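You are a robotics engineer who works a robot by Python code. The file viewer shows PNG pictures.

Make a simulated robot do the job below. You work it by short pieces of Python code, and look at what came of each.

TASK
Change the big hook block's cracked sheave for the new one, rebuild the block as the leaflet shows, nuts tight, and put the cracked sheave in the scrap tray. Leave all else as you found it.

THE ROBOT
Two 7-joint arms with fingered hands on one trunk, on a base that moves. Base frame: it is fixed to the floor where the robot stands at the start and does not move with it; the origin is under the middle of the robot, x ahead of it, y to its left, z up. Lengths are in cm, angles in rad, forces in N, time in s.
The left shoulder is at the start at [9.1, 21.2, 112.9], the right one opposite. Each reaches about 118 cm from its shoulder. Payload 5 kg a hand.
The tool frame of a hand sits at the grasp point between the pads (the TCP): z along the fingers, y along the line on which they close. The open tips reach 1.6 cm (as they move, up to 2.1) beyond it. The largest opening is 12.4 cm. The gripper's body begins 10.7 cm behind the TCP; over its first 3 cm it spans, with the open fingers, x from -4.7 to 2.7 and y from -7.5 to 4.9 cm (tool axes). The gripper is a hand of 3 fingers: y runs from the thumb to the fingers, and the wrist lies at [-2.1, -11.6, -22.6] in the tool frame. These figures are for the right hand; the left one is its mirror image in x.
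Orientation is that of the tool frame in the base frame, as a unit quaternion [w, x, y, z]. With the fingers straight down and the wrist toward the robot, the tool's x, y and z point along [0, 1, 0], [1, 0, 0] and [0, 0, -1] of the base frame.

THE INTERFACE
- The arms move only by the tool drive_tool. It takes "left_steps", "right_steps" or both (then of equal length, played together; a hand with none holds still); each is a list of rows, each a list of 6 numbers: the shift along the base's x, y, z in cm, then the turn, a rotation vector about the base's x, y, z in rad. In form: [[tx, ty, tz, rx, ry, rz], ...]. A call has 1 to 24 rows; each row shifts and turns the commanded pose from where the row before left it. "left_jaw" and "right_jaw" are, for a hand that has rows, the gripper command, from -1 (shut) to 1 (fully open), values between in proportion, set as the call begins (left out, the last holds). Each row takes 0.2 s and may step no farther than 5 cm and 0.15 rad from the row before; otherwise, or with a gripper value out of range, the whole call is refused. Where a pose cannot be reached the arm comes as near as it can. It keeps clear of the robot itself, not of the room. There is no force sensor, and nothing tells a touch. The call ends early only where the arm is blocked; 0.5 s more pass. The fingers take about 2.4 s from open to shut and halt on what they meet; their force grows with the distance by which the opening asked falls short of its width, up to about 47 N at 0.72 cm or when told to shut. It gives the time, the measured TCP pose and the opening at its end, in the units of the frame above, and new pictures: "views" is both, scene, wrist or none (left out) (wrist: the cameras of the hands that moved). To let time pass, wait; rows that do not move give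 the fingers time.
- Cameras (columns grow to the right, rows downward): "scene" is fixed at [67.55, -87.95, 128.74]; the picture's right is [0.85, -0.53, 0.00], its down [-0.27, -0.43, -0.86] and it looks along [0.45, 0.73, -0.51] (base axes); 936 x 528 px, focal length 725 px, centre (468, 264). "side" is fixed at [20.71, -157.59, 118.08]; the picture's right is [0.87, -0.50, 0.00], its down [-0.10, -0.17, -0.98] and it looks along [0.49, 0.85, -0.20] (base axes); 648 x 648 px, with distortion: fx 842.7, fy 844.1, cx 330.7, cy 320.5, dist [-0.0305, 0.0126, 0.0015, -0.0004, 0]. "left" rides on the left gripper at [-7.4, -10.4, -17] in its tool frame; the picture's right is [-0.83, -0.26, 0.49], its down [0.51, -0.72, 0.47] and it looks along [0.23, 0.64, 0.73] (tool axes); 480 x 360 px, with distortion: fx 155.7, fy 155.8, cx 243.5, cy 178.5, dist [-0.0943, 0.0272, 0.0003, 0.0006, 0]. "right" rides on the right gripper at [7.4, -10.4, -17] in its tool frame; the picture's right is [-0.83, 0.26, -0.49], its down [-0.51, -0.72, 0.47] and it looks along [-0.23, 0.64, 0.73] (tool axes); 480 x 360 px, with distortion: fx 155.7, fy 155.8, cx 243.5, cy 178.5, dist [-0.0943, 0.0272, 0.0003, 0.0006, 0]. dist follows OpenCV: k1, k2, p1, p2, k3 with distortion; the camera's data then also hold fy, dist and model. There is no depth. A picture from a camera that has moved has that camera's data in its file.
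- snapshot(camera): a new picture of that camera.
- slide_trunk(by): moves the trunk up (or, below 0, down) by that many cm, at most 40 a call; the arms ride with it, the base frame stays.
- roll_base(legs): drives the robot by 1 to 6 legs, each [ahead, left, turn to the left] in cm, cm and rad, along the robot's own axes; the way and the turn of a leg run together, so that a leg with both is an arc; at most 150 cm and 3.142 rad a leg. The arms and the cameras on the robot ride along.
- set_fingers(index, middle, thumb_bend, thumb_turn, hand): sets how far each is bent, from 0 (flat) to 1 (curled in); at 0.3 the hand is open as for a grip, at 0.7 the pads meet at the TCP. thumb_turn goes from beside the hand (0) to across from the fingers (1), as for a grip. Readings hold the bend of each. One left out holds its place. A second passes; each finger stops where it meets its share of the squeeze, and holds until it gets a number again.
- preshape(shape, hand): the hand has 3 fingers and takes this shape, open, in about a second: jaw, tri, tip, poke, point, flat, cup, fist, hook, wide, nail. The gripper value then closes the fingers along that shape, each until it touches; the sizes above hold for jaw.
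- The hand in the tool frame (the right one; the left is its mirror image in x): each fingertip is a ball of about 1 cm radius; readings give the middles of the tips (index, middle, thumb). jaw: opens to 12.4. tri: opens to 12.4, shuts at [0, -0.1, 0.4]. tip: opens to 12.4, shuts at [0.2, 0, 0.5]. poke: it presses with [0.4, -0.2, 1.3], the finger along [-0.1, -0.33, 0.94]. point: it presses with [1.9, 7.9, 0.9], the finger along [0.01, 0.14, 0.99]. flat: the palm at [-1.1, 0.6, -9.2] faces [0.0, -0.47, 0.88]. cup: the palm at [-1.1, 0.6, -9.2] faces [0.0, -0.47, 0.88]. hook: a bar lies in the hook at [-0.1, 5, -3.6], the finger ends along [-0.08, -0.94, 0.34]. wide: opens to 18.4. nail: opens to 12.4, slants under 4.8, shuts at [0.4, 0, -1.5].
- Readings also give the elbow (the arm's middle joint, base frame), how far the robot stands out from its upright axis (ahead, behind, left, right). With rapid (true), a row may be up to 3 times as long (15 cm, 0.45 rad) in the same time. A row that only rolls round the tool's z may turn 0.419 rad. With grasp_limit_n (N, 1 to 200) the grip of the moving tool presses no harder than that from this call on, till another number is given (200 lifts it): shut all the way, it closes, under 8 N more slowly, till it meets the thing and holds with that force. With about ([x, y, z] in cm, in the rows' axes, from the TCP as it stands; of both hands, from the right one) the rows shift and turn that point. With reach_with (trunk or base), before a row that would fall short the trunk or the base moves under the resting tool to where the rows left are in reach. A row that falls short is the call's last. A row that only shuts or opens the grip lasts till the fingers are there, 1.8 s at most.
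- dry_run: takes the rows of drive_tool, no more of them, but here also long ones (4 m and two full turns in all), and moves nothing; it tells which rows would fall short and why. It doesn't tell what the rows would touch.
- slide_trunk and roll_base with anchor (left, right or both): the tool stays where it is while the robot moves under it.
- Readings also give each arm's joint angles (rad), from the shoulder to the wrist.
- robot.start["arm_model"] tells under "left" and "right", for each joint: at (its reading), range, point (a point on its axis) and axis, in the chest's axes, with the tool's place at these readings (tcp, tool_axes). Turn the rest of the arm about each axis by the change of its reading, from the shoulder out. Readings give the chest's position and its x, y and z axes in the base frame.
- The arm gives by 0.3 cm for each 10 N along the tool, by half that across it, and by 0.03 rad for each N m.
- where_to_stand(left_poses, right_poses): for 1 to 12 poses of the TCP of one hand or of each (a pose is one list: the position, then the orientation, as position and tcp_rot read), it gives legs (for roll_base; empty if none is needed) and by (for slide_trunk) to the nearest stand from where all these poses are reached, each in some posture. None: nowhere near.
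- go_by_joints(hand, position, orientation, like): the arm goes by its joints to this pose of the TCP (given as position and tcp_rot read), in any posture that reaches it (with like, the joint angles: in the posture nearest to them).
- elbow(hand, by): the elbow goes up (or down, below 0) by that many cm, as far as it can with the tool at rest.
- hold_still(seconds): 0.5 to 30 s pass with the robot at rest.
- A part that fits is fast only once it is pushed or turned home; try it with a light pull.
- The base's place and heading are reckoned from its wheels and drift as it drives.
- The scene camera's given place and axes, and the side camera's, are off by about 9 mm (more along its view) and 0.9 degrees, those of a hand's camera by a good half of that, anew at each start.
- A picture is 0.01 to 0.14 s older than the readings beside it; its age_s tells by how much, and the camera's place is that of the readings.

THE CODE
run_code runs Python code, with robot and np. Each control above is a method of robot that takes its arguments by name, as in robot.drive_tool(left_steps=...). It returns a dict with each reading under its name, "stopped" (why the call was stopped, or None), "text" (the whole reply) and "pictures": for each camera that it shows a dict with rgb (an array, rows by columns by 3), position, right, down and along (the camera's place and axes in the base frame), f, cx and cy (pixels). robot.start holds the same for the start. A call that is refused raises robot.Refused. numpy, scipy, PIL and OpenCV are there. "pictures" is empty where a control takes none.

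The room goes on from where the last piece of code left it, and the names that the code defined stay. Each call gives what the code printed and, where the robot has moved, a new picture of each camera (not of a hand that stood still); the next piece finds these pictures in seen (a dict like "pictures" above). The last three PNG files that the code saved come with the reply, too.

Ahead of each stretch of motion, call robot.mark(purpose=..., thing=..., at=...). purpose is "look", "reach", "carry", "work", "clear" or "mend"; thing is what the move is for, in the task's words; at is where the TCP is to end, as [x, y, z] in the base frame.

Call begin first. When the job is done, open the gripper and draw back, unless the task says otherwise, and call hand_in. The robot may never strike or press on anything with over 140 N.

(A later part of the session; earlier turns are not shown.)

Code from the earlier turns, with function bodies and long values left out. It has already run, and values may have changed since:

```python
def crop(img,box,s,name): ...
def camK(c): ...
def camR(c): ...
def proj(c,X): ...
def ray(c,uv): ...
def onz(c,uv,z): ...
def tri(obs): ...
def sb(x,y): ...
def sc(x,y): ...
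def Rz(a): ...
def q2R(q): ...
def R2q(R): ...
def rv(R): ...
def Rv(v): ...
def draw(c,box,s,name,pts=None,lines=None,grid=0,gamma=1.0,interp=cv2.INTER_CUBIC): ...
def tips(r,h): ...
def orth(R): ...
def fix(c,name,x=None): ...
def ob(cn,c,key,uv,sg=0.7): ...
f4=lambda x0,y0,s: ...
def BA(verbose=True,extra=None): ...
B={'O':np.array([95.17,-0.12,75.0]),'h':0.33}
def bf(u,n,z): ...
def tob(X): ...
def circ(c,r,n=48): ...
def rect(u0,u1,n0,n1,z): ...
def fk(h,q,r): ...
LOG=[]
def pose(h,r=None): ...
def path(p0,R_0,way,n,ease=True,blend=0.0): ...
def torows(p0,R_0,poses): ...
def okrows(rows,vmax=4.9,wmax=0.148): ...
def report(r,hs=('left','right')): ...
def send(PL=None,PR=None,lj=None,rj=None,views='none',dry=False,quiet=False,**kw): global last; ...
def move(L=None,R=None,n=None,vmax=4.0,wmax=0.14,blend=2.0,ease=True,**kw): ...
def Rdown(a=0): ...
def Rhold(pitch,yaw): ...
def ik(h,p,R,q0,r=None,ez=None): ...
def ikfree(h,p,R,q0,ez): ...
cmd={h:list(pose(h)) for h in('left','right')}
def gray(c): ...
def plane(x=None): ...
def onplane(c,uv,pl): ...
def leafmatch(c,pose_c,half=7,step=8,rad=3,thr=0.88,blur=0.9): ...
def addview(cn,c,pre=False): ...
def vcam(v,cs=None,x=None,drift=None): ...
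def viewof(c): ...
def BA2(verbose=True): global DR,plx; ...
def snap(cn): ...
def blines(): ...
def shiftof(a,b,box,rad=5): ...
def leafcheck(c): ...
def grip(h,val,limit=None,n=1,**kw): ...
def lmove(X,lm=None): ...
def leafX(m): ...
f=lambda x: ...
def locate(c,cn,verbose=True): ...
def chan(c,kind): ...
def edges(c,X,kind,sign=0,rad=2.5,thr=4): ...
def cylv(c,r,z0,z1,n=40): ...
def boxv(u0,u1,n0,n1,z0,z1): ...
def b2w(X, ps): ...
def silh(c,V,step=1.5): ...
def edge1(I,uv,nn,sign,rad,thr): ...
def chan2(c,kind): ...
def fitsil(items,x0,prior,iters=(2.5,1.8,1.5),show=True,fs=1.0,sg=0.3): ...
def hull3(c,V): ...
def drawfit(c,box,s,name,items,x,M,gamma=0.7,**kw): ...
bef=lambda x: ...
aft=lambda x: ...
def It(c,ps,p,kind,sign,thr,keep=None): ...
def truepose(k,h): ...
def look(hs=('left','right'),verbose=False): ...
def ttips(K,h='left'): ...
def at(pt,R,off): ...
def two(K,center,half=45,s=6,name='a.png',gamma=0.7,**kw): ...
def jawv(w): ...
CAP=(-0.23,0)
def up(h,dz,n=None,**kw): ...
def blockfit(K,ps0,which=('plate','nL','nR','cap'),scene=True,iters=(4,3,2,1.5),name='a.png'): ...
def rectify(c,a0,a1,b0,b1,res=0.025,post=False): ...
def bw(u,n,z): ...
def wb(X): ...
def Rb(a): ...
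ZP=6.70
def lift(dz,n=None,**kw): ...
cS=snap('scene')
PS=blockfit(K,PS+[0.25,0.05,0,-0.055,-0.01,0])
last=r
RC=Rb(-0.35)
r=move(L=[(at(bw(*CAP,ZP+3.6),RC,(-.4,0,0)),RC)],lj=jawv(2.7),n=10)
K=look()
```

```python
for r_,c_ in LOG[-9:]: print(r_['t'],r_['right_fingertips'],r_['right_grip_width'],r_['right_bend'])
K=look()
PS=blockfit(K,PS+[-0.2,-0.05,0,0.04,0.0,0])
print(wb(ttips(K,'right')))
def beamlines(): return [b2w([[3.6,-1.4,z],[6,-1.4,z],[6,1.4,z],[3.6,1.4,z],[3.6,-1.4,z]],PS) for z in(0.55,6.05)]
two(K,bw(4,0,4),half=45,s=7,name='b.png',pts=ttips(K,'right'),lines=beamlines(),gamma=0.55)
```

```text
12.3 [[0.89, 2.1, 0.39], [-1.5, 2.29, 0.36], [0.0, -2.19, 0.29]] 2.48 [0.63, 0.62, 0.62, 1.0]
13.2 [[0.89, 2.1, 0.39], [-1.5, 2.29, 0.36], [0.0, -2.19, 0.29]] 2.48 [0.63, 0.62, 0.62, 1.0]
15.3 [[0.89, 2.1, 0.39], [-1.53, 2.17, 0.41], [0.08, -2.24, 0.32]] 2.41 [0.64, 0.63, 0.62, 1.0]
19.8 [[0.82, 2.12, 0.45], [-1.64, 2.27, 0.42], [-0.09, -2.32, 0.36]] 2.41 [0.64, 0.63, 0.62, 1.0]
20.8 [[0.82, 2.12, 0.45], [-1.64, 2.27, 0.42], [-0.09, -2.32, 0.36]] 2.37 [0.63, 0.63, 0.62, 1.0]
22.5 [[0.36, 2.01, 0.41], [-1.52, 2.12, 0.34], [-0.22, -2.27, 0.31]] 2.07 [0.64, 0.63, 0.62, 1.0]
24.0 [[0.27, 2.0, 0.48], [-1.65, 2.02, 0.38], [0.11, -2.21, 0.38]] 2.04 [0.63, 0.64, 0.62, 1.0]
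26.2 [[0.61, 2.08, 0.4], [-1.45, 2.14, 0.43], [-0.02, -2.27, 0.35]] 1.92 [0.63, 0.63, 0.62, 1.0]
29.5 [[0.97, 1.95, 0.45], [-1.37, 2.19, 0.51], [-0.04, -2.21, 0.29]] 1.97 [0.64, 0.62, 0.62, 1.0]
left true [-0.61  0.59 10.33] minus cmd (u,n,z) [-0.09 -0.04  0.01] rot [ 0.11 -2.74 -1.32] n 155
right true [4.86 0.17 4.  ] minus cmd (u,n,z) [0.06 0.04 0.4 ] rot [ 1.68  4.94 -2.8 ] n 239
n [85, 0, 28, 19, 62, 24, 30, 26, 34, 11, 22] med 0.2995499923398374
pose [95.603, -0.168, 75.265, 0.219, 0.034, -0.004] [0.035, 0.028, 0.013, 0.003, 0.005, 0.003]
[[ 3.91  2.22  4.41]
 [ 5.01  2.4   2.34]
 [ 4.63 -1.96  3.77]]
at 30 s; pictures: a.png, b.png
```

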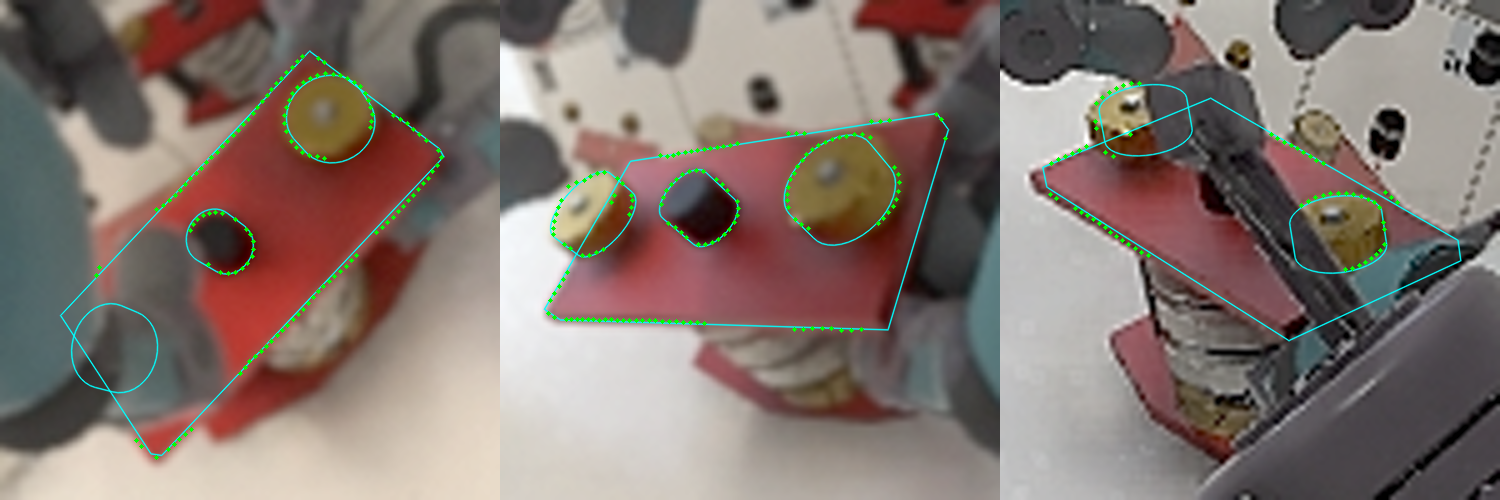

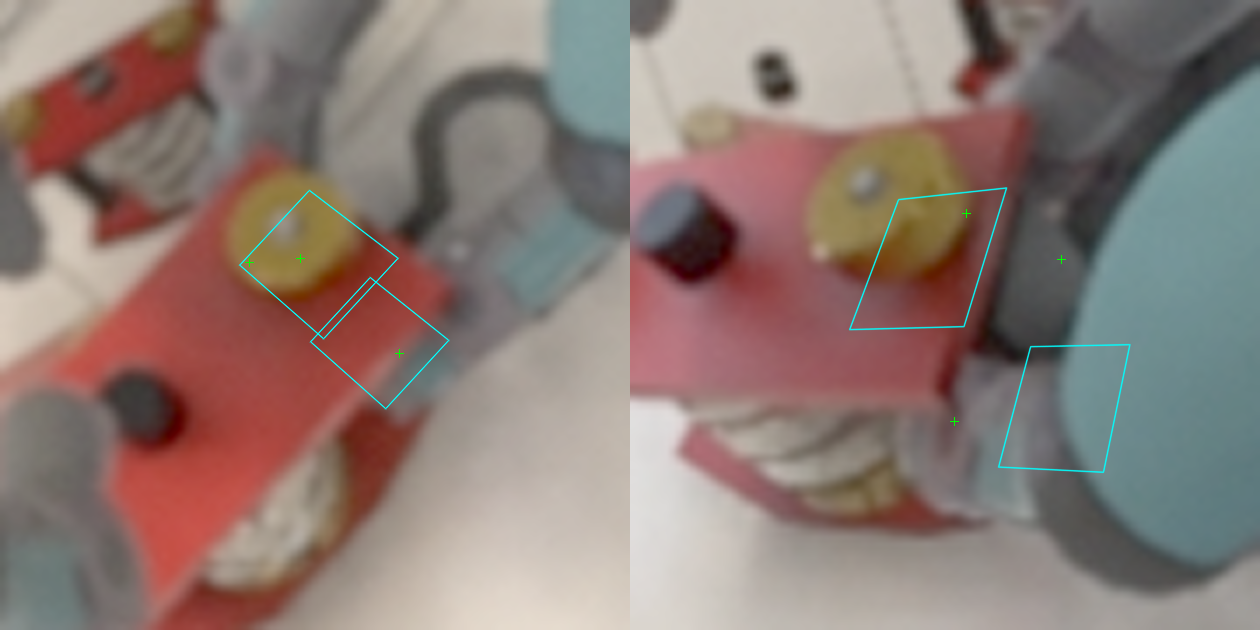

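```python
robot.mark(purpose='mend',thing='big hook block (seat it in the holding hand)',at=list(cmd['right'][0]))
r=grip('right',jawv(3.3),limit=28)
K=look(); PS=blockfit(K,np.r_[PS[:2]-[.1,0],75.15,PS[3],0,0],name='b.png'); print(wb(ttips(K,'right')))
```

```text
t 31.8 stopped None
right pos [96.54 -4.87 78.87] blk [ 4.83 -0.07  3.72] err [-0.18 -0.09  0.12] rot err(mrad) [-0.45  3.09  1.29] w 3.38 
   tips [[0.84, 2.72, 0.49], [-1.61, 2.55, 0.5], [-0.02, -2.7, 0.35]] bend [0.59, 0.59, 0.59, 1.0] elb [48.49, -40.0, 79.81] q [1.248, 0.435, -0.461, 1.381, -1.662, 1.002, -2.822]
left true [-0.63  0.59 10.33] minus cmd (u,n,z) [-0.11 -0.04  0.01] rot [-1.26 -4.36 -1.33] n 157
right true [4.85 0.09 3.77] minus cmd (u,n,z) [ 0.05 -0.04  0.17] rot [-3.3   0.78  1.67] n 249
n [78, 0, 28, 20, 88, 20, 32, 27, 51, 10, 22] med 0.25319791454201446
pose [95.643, -0.161, 75.143, 0.21, -0.001, -0.0] [0.027, 0.021, 0.011, 0.002, 0.004, 0.002]
[[ 3.85  2.74  4.25]
 [ 5.08  2.61  2.13]
 [ 4.59 -2.66  3.58]]
at 32 s; pictures: scene, right, side, b.png
```

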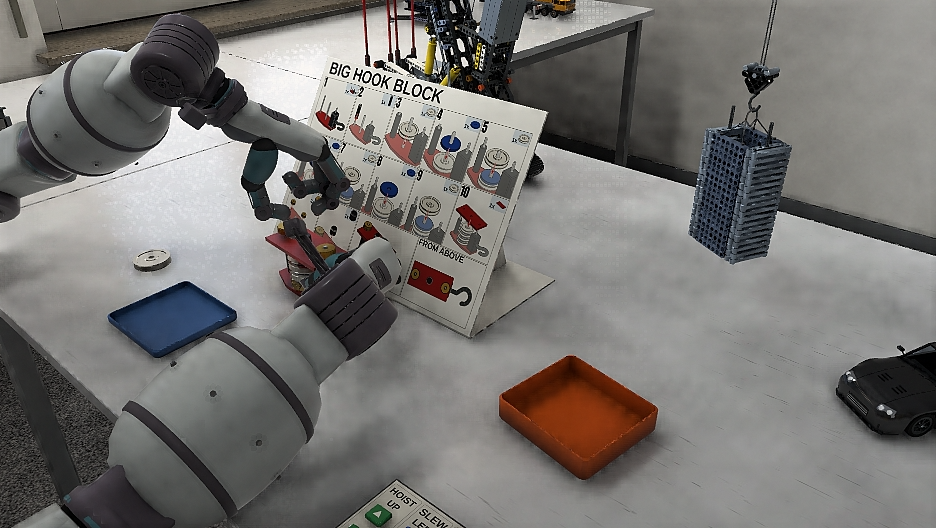

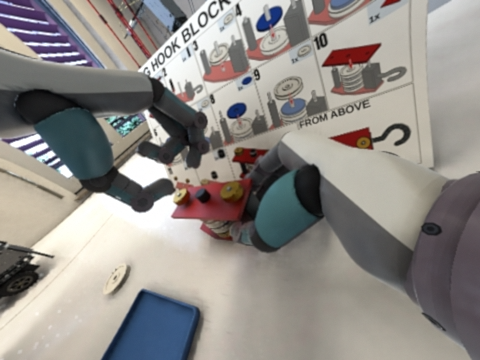

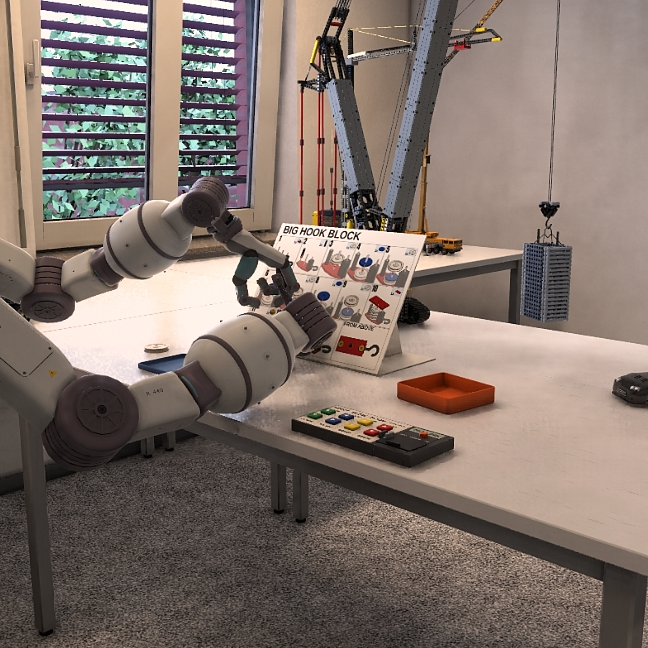

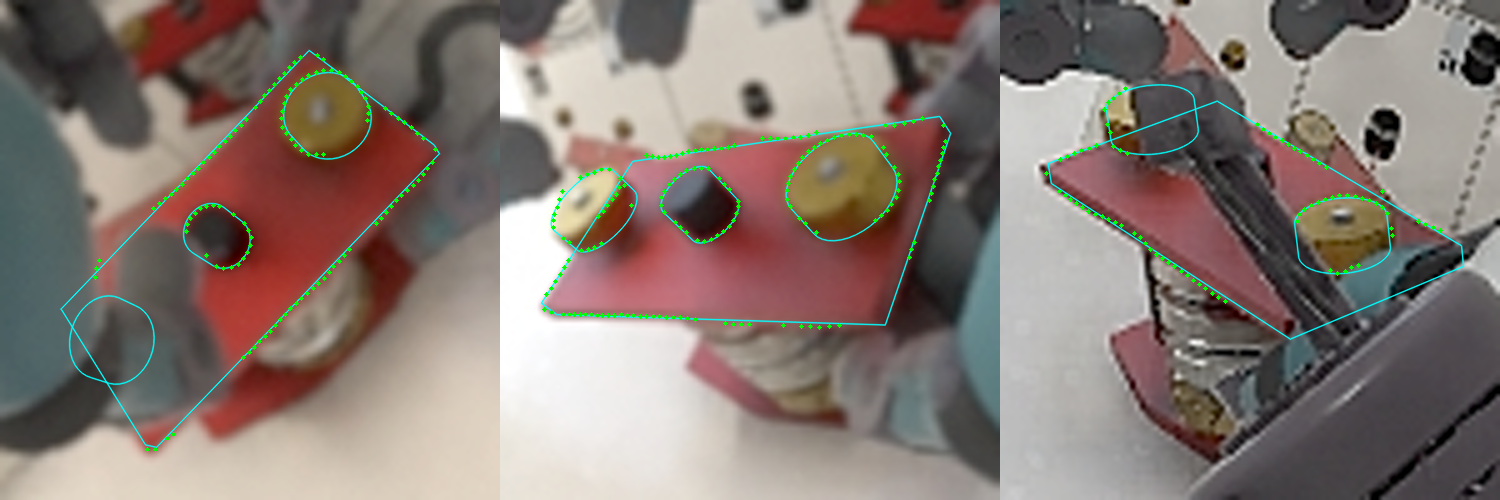

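```python
offR=np.array([0.0,-0.05,0.17])
RH=Rhold(np.radians(30),PS[3]-B['h']-0.03)
robot.mark(purpose='mend',thing='big hook block (seat it in the holding hand)',at=list(bw(5.0,0,3.5)))
r=move(R=[(bw(5.0,0,3.5),RH)],n=3,quiet=True)
r=grip('right',-1,limit=28)
dh=0.085; nv=np.array([np.cos(.3),np.sin(.3),0])
robot.mark(purpose='carry',thing='big hook block',at=list(cmd['right'][0]-1.3*nv))
r=move(R=[(cmd['right'][0]-1.3*nv,Rz(dh)@RH)],n=7)
piv=bw(5,0,0); g=PS.copy(); g[:3]=piv+Rz(dh)@(PS[:3]-piv)-1.3*nv; g[3]+=dh
K=look(); PS=blockfit(K,g,name='b.png'); print(wb(ttips(K,'right')))
```

```text
t 34.0 stopped None
right pos [96.64 -5.07 78.51] blk [ 5.05 -0.03  3.36] err [-0.05 -0.02 -0.13] rot err(mrad) [1.58 6.9  4.1 ] w 2.34 
   tips [[0.89, 2.0, 0.5], [-1.6, 2.1, 0.46], [0.03, -2.36, 0.34]] bend [0.64, 0.63, 0.61, 1.0] elb [47.36, -40.17, 79.39] q [1.223, 0.447, -0.461, 1.421, -1.71, 0.956, -2.751]
t 36.2 stopped None
right pos [95.44 -5.45 78.59] blk [ 5.05 -1.29  3.44] err [-0.01 -0.02 -0.05] rot err(mrad) [-0.96  2.78 -6.08] w 2.29 
   tips [[0.89, 2.0, 0.5], [-1.6, 2.1, 0.46], [0.03, -2.36, 0.34]] bend [0.64, 0.63, 0.61, 1.0] elb [47.87, -40.52, 79.67] q [1.234, 0.452, -0.457, 1.403, -1.642, 1.012, -2.829]
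left true [-0.57  0.5  10.41] minus cmd (u,n,z) [-0.05 -0.13  0.09] rot [-0.16 -3.22  1.1 ] n 170
right true [ 5.17 -1.16  3.49] minus cmd (u,n,z) [ 0.12  0.12 -0.  ] rot [-1.37  0.77 -6.66] n 243
n [92, 0, 30, 24, 57, 21, 30, 26, 49, 20, 23] med 0.24063017478979776
pose [94.158, -0.616, 75.177, 0.234, 0.01, -0.001] [0.029, 0.018, 0.01, 0.002, 0.004, 0.002]
[[ 4.18  2.29  3.96]
 [ 5.45  2.4   1.82]
 [ 4.85 -2.06  3.34]]
at 36 s; pictures: scene, right, side, b.png
```

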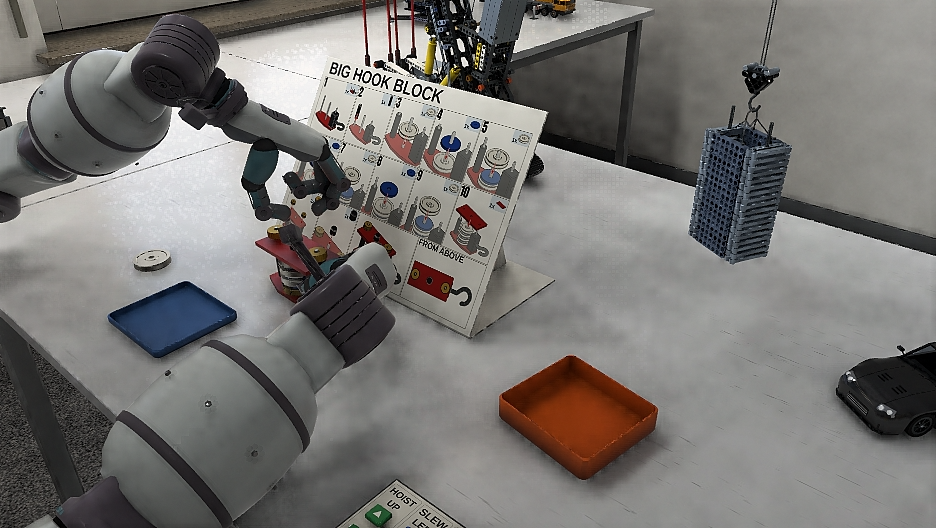

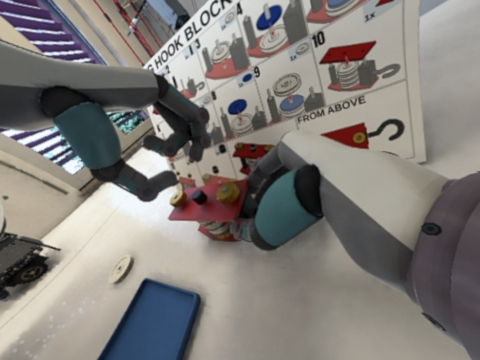

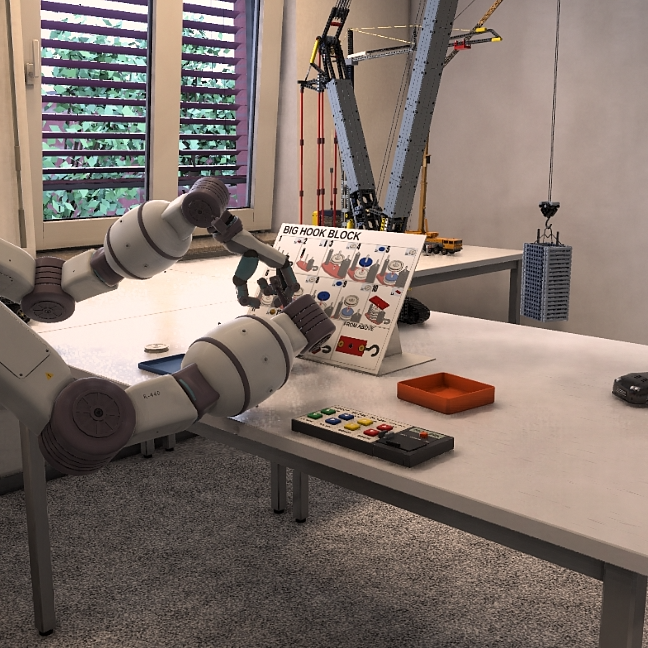

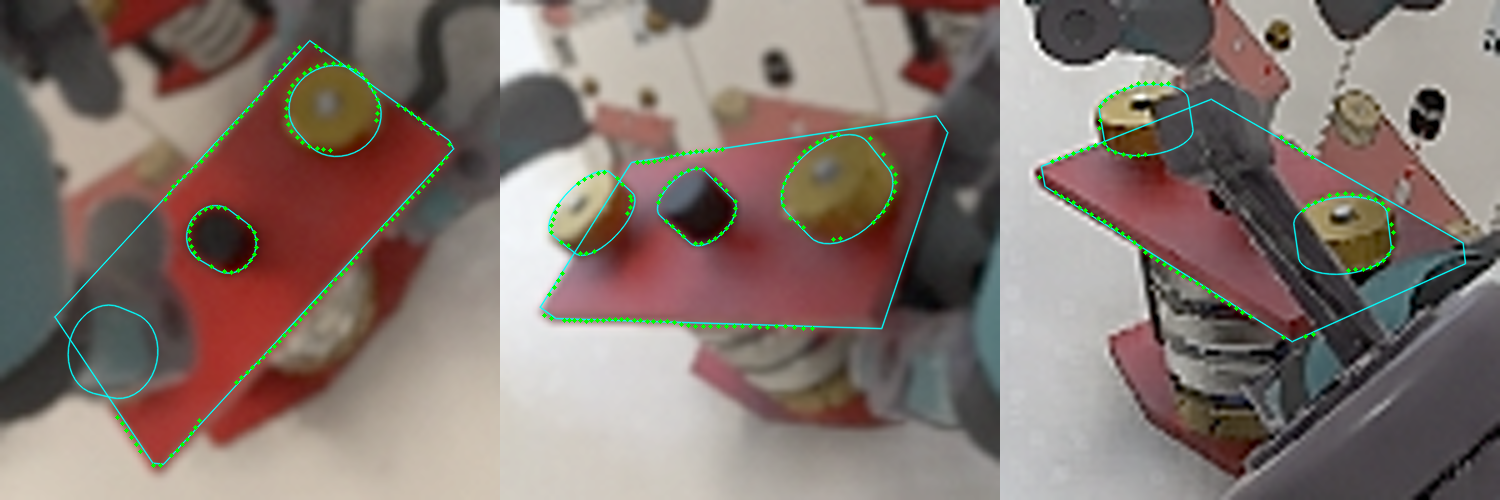

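```python
RC=Rb(-0.35); NO=np.array([-.44,-0.02,-1.5])
robot.mark(purpose='reach',thing='axle cap',at=list(at(bw(*CAP,ZP+0.8),RC,NO)))
r=move(L=[(at(bw(*CAP,ZP+3.2),RC,NO),RC),(at(bw(*CAP,ZP+0.75),RC,NO),RC)],n=9,blend=0.6)
K0=look(); print(wb(ttips(K0)))
two(K0,bw(0,0,8),half=40,s=8,pts=ttips(K0),lines=[circ(bw(*CAP,8),.83)])
draw(fix(snap('scene'),'scene'),(235,180,335,280),9,'c.png',gamma=.7,grid=10,pts=ttips(K0))
```

```text
t 38.3 stopped None
left pos [94.06  0.05 81.39] blk [-0.61 -0.95  6.24] err [-0.06  0.02  0.26] rot err(mrad) [ 0.61 -4.48 -1.02] w 2.6 
   tips [[-0.43, 2.29, -1.43], [1.3, -0.29, -5.65], [-0.39, -2.42, -1.57]] bend [0.71, 0.93, 0.5, 1.0] elb [56.09, 34.52, 85.77] q [1.482, 0.333, -0.81, 1.693, 0.443, -1.56, 0.709]
left true [-0.59 -0.87  6.29] minus cmd (u,n,z) [-0.02  0.03  0.31] rot [ 1.13 -6.8  -2.36] n 214
right true [ 5.18 -1.16  3.47] minus cmd (u,n,z) [ 0.13  0.12 -0.02] rot [-0.83  0.77 -8.16] n 258
[[ 0.54  2.19  7.71]
 [-1.98  0.34 11.91]
 [-1.12 -2.21  7.82]]
at 38 s; pictures: scene, left, side, a.png, c.png
```

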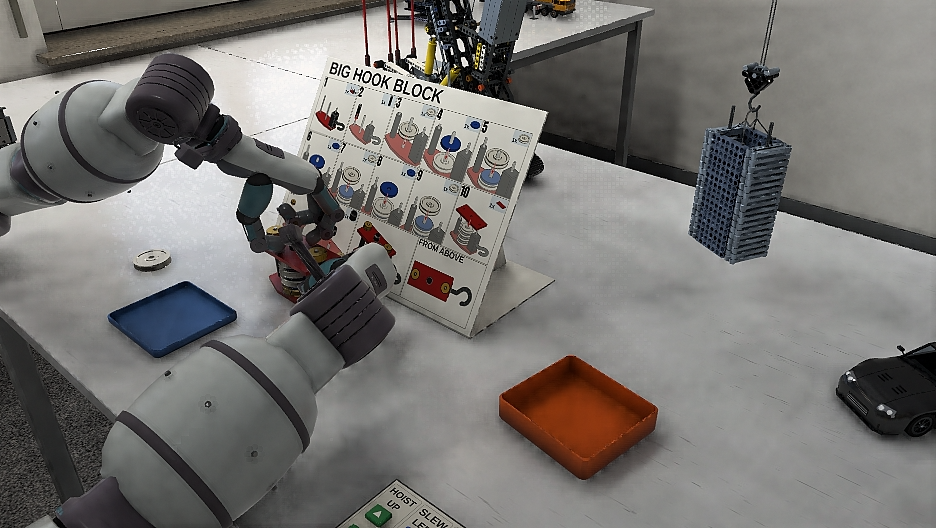

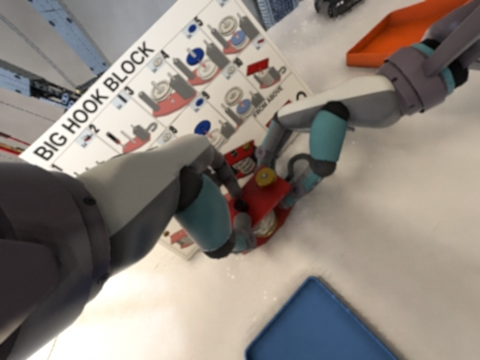

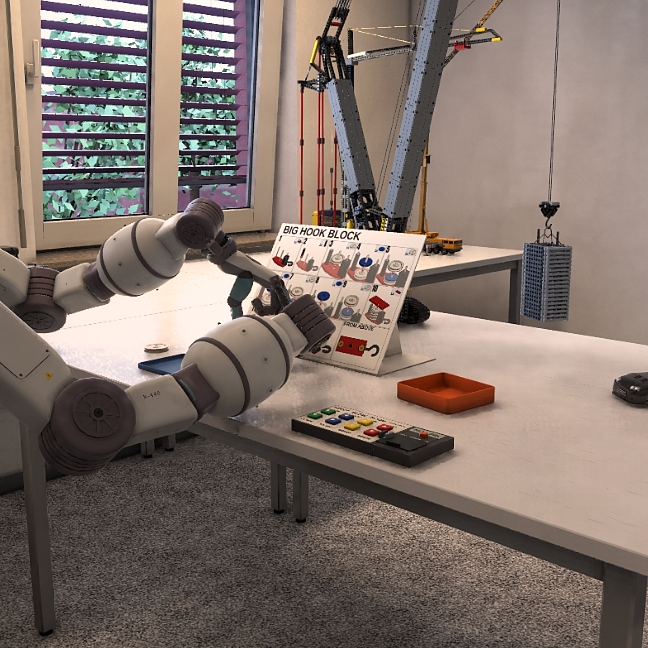

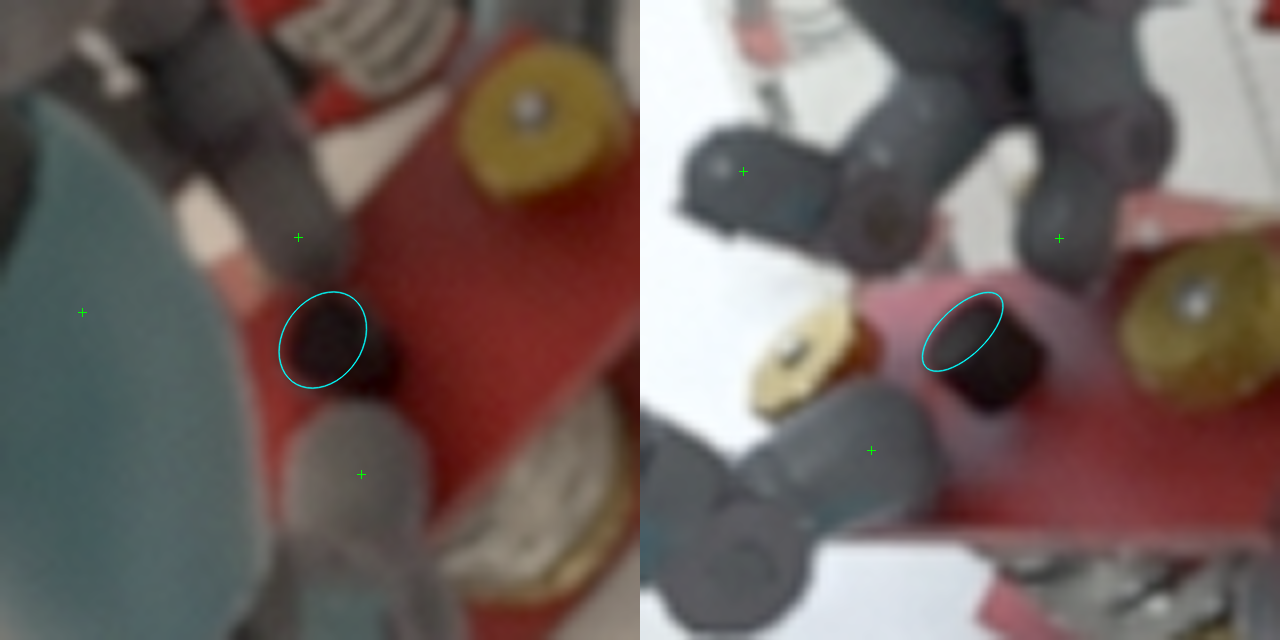

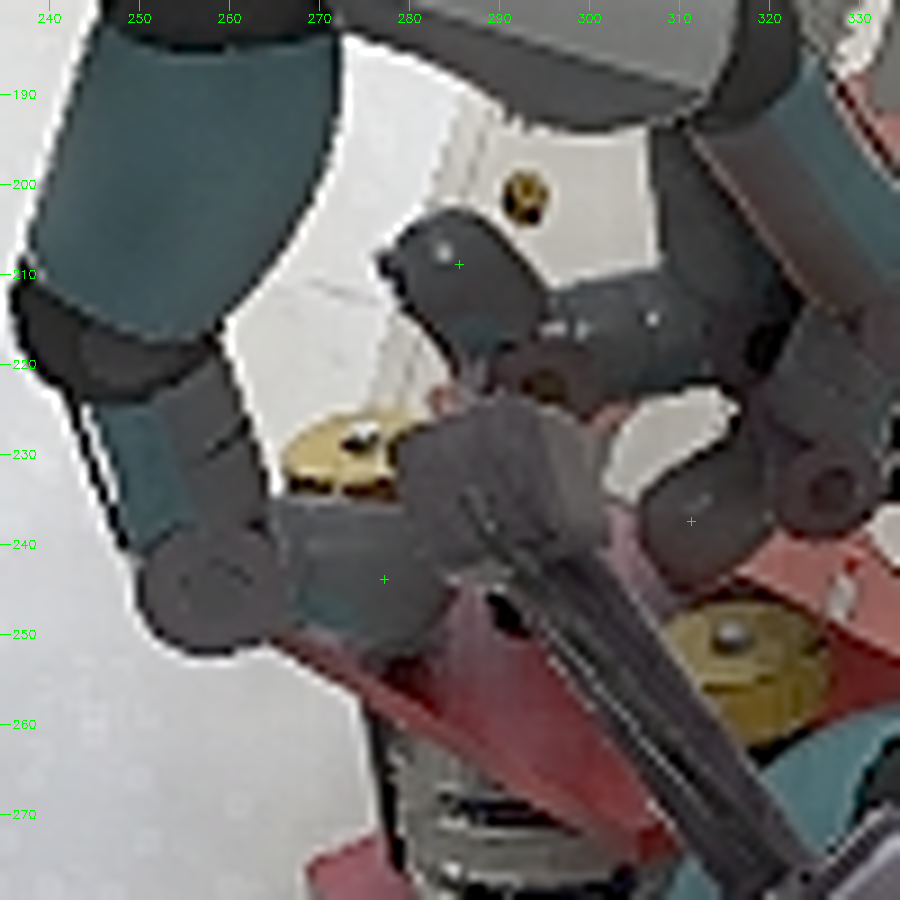

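```python
robot.mark(purpose='work',thing='axle cap (pull off)',at=list(cmd['left'][0]+[0,0,3]))
r=grip('left',-1,limit=22)
K=look(); print(wb(ttips(K)))
two(K,bw(0,0,8),half=40,s=8,pts=ttips(K),lines=[circ(bw(*CAP,8),.83)],gamma=0.55)
```

```text
t 40.0 stopped None
left pos [94.08 -0.02 81.52] blk [-0.53 -0.95  6.37] err [-0.04 -0.05  0.39] rot err(mrad) [-2.38 -7.14 -1.04] w 0.75 
   tips [[-0.54, 1.49, -1.28], [1.24, -0.51, -5.8], [-0.26, -1.76, -1.42]] bend [0.73, 0.94, 0.5, 1.0] elb [56.09, 34.52, 85.77] q [1.484, 0.333, -0.808, 1.693, 0.443, -1.56, 0.709]
left true [-0.58 -0.95  6.49] minus cmd (u,n,z) [-0.   -0.05  0.51] rot [-0.78 -8.12 -1.06] n 216
right true [ 5.06 -1.12  3.42] minus cmd (u,n,z) [ 0.02  0.16 -0.07] rot [-4.36  3.93 -7.9 ] n 253
[[ 0.38  1.33  7.75]
 [-1.99  0.03 12.26]
 [-1.   -1.63  7.87]]
at 40 s; pictures: scene, left, side, a.png
```

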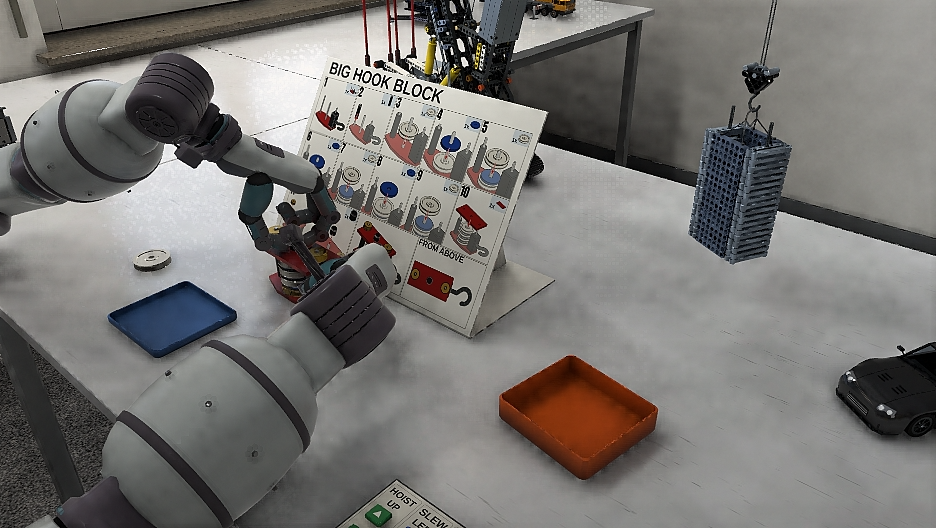

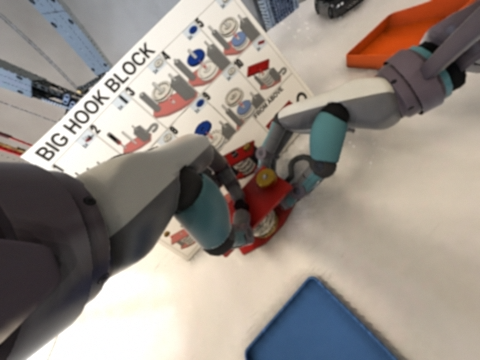

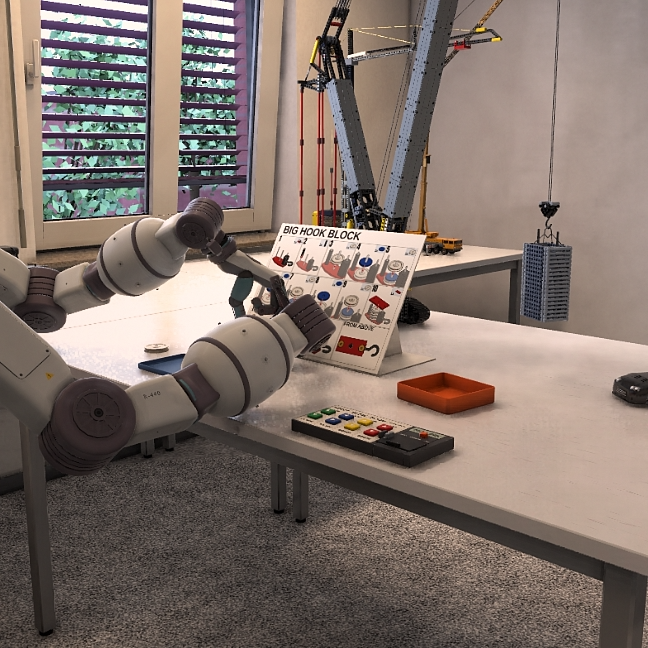

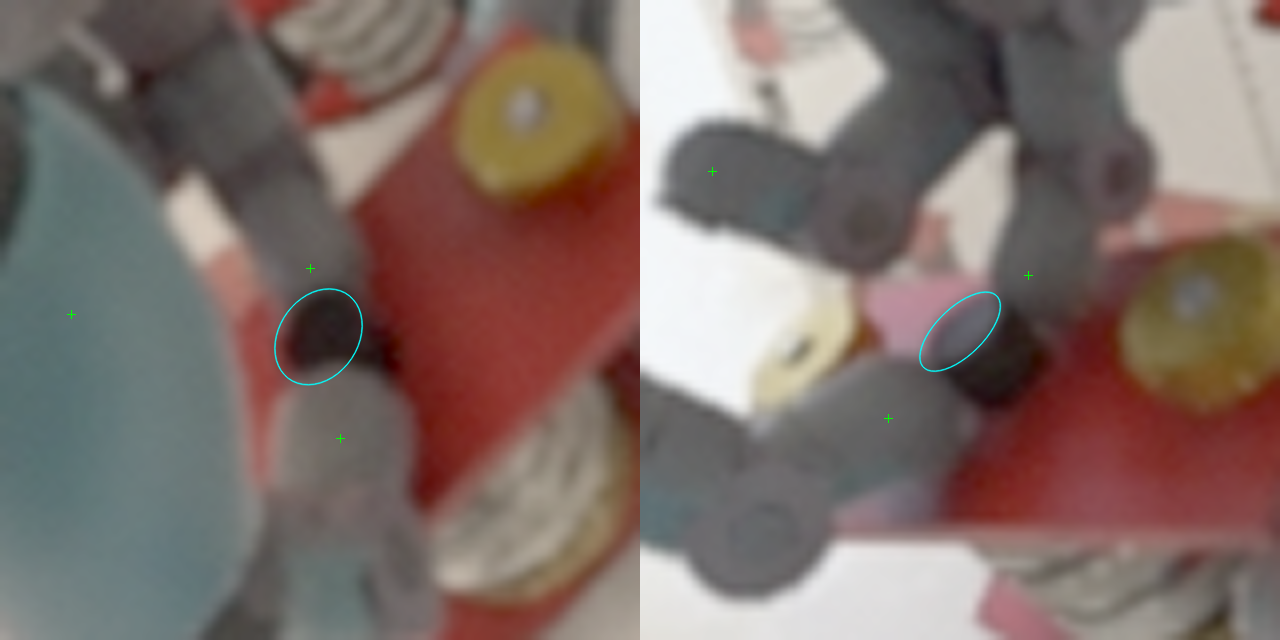

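```python
capgrip=[x.copy() for x in cmd['left']]; Kcap0=K; PScap=PS.copy()
r=lift(1.1,n=5)
K=look(); print(wb(ttips(K))); print(last['right_fingertips'])
two(K,bw(0,0,8),half=40,s=8,pts=ttips(K),lines=[circ(bw(*CAP,8),.83),b2w([[-6,-2.8,6.7],[6.2,-2.8,6.7]],PS)],gamma=0.55)
```

```text
t 41.5 stopped None
left pos [94.14  0.15 82.1 ] blk [-0.68 -0.84  6.95] err [ 0.03  0.12 -0.13] rot err(mrad) [ 2.09 -3.14  0.48] w 0.53 
   tips [[-0.46, 1.55, -1.24], [1.18, -0.34, -5.61], [-0.14, -1.72, -1.33]] bend [0.73, 0.93, 0.5, 1.0] elb [56.6, 34.19, 86.07] q [1.491, 0.33, -0.805, 1.693, 0.449, -1.574, 0.707]
left true [-0.67 -0.77  7.1 ] minus cmd (u,n,z) [-0.1   0.14  0.03] rot [ 3.06 -3.97  0.68] n 214
right true [ 4.94 -1.17  3.74] minus cmd (u,n,z) [-0.1   0.11  0.24] rot [ -0.51  -0.34 -10.76] n 260
[[ 0.22  1.6   8.32]
 [-1.96  0.36 12.69]
 [-1.2  -1.37  8.4 ]]
[[0.89, 2.0, 0.5], [-1.51, 2.16, 0.46], [0.03, -2.36, 0.34]]
at 42 s; pictures: scene, left, side, a.png
```

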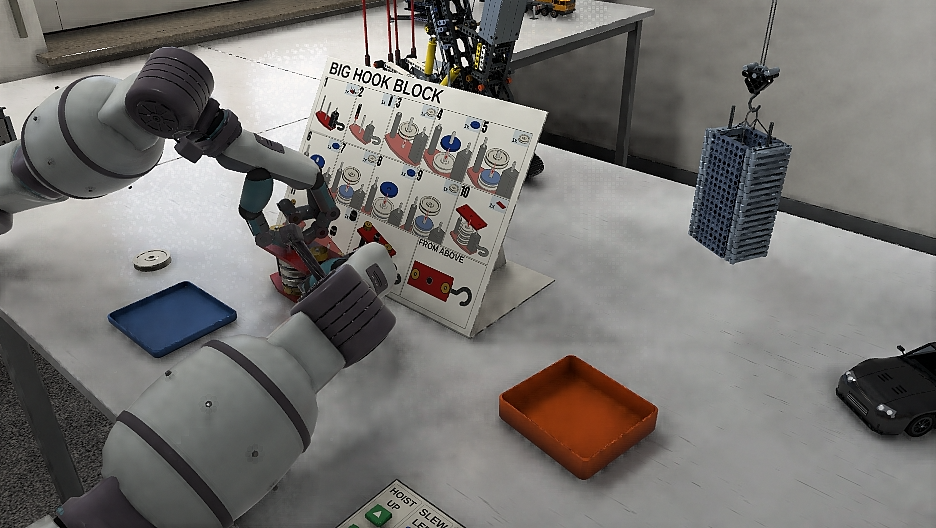

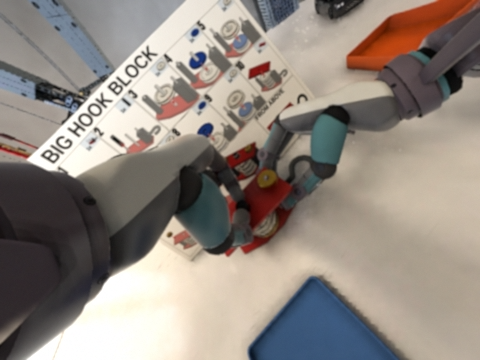

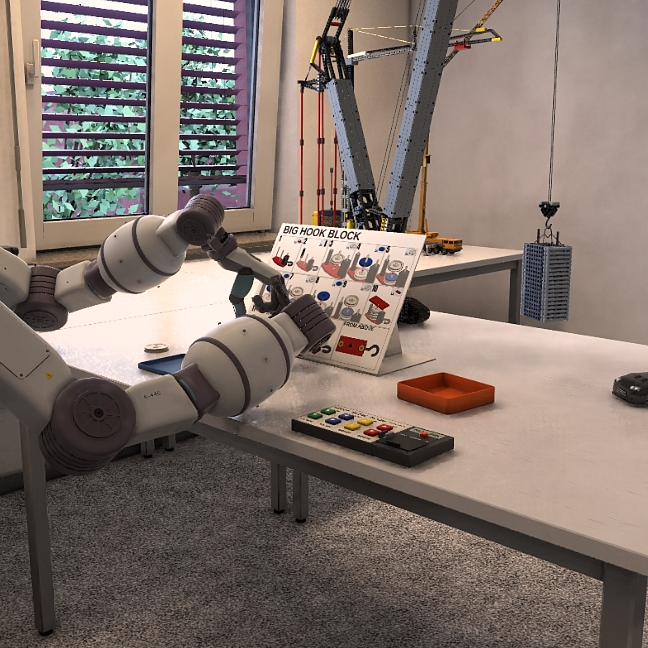

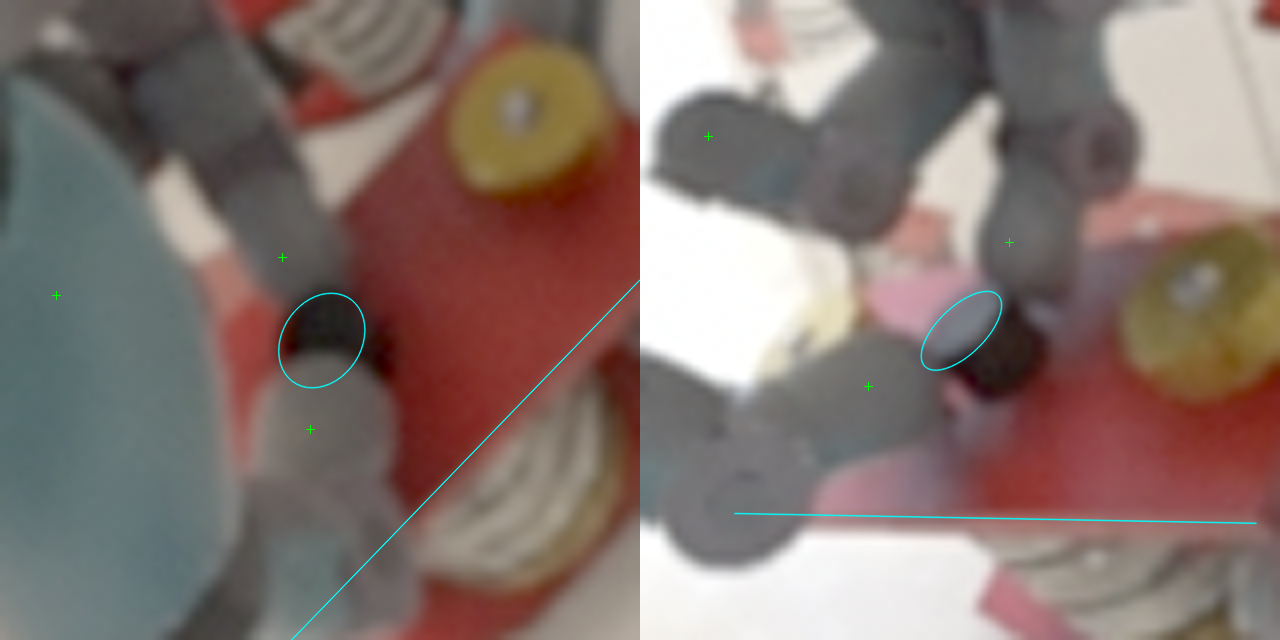

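```python
print(np.array(last['right_position'])-cmd['right'][0])
robot.mark(purpose='mend',thing='axle cap (grip again)',at=list(capgrip[0]))
uvec=bw(1,0,0)-bw(0,0,0)
r=move(L=[(capgrip[0]+[0,0,0.05]+0.12*uvec,capgrip[1])],n=3,grasp_limit_n=8)
r=grip('left',-1,limit=45)
K=look(); print(wb(ttips(K))); print(np.array(last['right_position'])-cmd['right'][0])
two(K,bw(0,0,8),half=40,s=8,pts=ttips(K),lines=[circ(bw(*CAP,8),.83),b2w([[-6,-2.8,6.7],[6.2,-2.8,6.7]],PS)],gamma=0.55)
```

```text
[-0.04 -0.09  0.15]
t 42.6 stopped None
left pos [94.2   0.07 81.99] blk [-0.58 -0.81  6.84] err [0.05 0.15 0.81] rot err(mrad) [-3.72 -5.63  0.45] w 0.91 
   tips [[-0.68, 1.4, -1.51], [1.23, -0.47, -6.09], [-0.32, -1.49, -1.62]] bend [0.74, 0.95, 0.5, 1.0] elb [56.58, 34.31, 85.77] q [1.485, 0.33, -0.803, 1.693, 0.443, -1.564, 0.707]
t 43.3 stopped None
left pos [94.12  0.09 82.28] blk [-0.63 -0.88  7.13] err [-0.03  0.17  1.1 ] rot err(mrad) [-3.72 -5.63  0.45] w 0.48 
   tips [[-0.73, 0.75, -1.69], [1.21, -0.38, -6.94], [-0.15, -1.11, -1.77]] bend [0.76, 1.0, 0.52, 1.0] elb [56.4, 34.2, 85.93] q [1.487, 0.33, -0.803, 1.693, 0.447, -1.567, 0.707]
left true [-0.59 -0.88  7.13] minus cmd (u,n,z) [-0.13  0.03  1.1 ] rot [-2.85 -6.28  1.12] n 205
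right true [ 5.51 -1.23  3.48] minus cmd (u,n,z) [ 0.47  0.05 -0.02] rot [ -2.07   4.52 -14.62] n 249
[[ 0.28  0.65  8.8 ]
 [-1.95  0.22 14.03]
 [-0.9  -0.9   8.86]]
[-0.04 -0.31 -0.09]
at 43 s; pictures: scene, side, a.png
```

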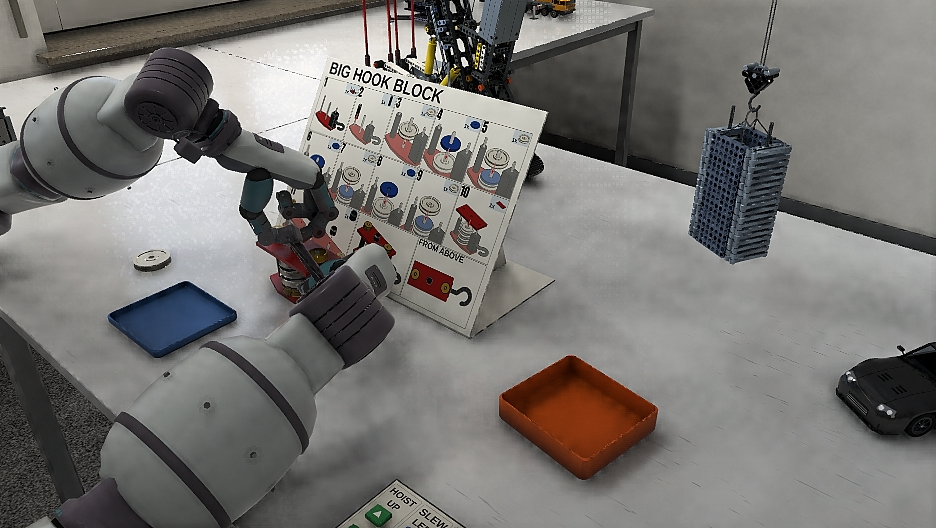

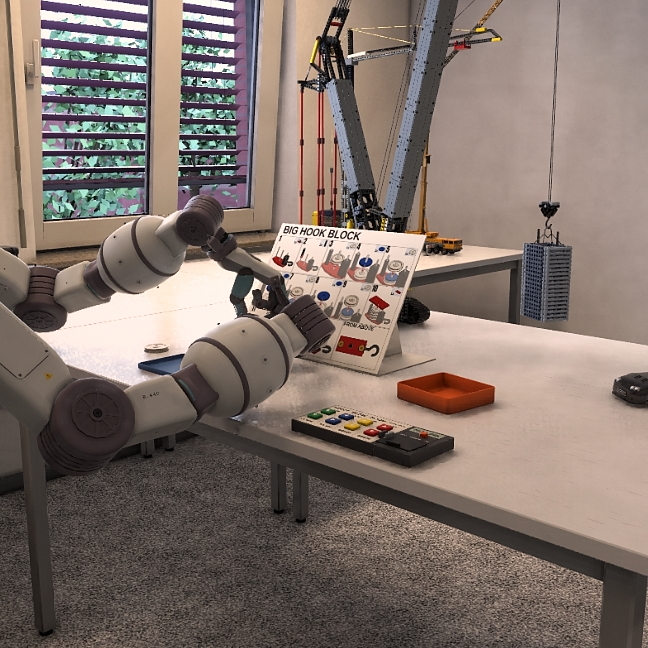

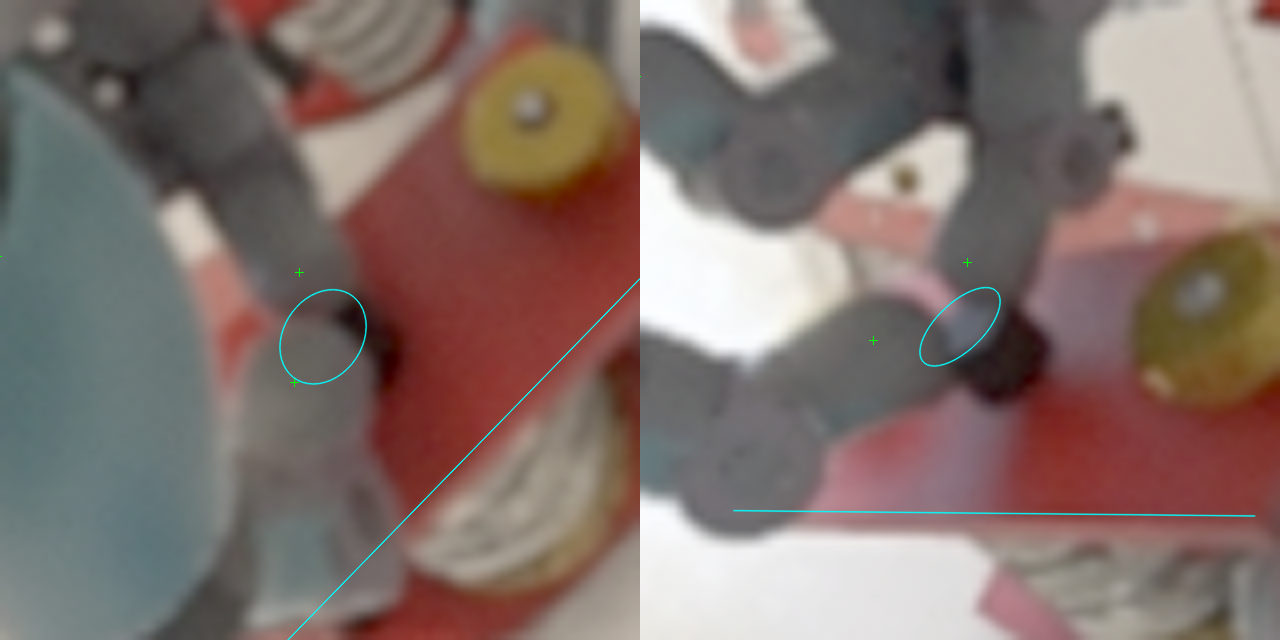

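```python
robot.mark(purpose='mend',thing='axle cap (let go)',at=list(cmd['left'][0]+[0,0,2.6]))
r=lift(2.6,n=5,lj=jawv(2.7),grasp_limit_n=10)
K=look(); PS=blockfit(K,PS,name='b.png'); print(wb(ttips(K,'right')),last['right_grip_width'])
two(K,bw(0,0,9),half=40,s=8,pts=ttips(K),lines=[circ(bw(*CAP,8),.83)],gamma=0.55)
```

```text
t 44.8 stopped None
left pos [94.21 -0.06 83.87] blk [-0.46 -0.84  8.72] err [0.09 0.03 0.09] rot err(mrad) [-0.89 -5.8   0.46] w 2.69 
   tips [[-0.59, 2.4, -1.4], [1.32, -0.39, -5.7], [-0.2, -2.49, -1.62]] bend [0.71, 0.93, 0.5, 1.0] elb [57.08, 33.99, 86.43] q [1.51, 0.321, -0.792, 1.698, 0.457, -1.602, 0.7]
left true [-0.47 -0.83  8.81] minus cmd (u,n,z) [-0.01  0.1   0.18] rot [-1.3  -7.07  0.34] n 189
right true [ 5.02 -1.26  3.6 ] minus cmd (u,n,z) [-0.02  0.02  0.11] rot [-0.65  1.04 -6.63] n 244
n [69, 0, 25, 19, 61, 6, 30, 27, 44, 0, 22] med 0.23440991914778023
pose [94.179, -0.631, 75.183, 0.231, 0.018, -0.002] [0.028, 0.02, 0.011, 0.002, 0.004, 0.002]
[[ 4.05  2.23  4.03]
 [ 5.25  2.36  1.98]
 [ 4.71 -2.15  3.6 ]] 2.26
at 45 s; pictures: scene, left, side, b.png, a.png
```

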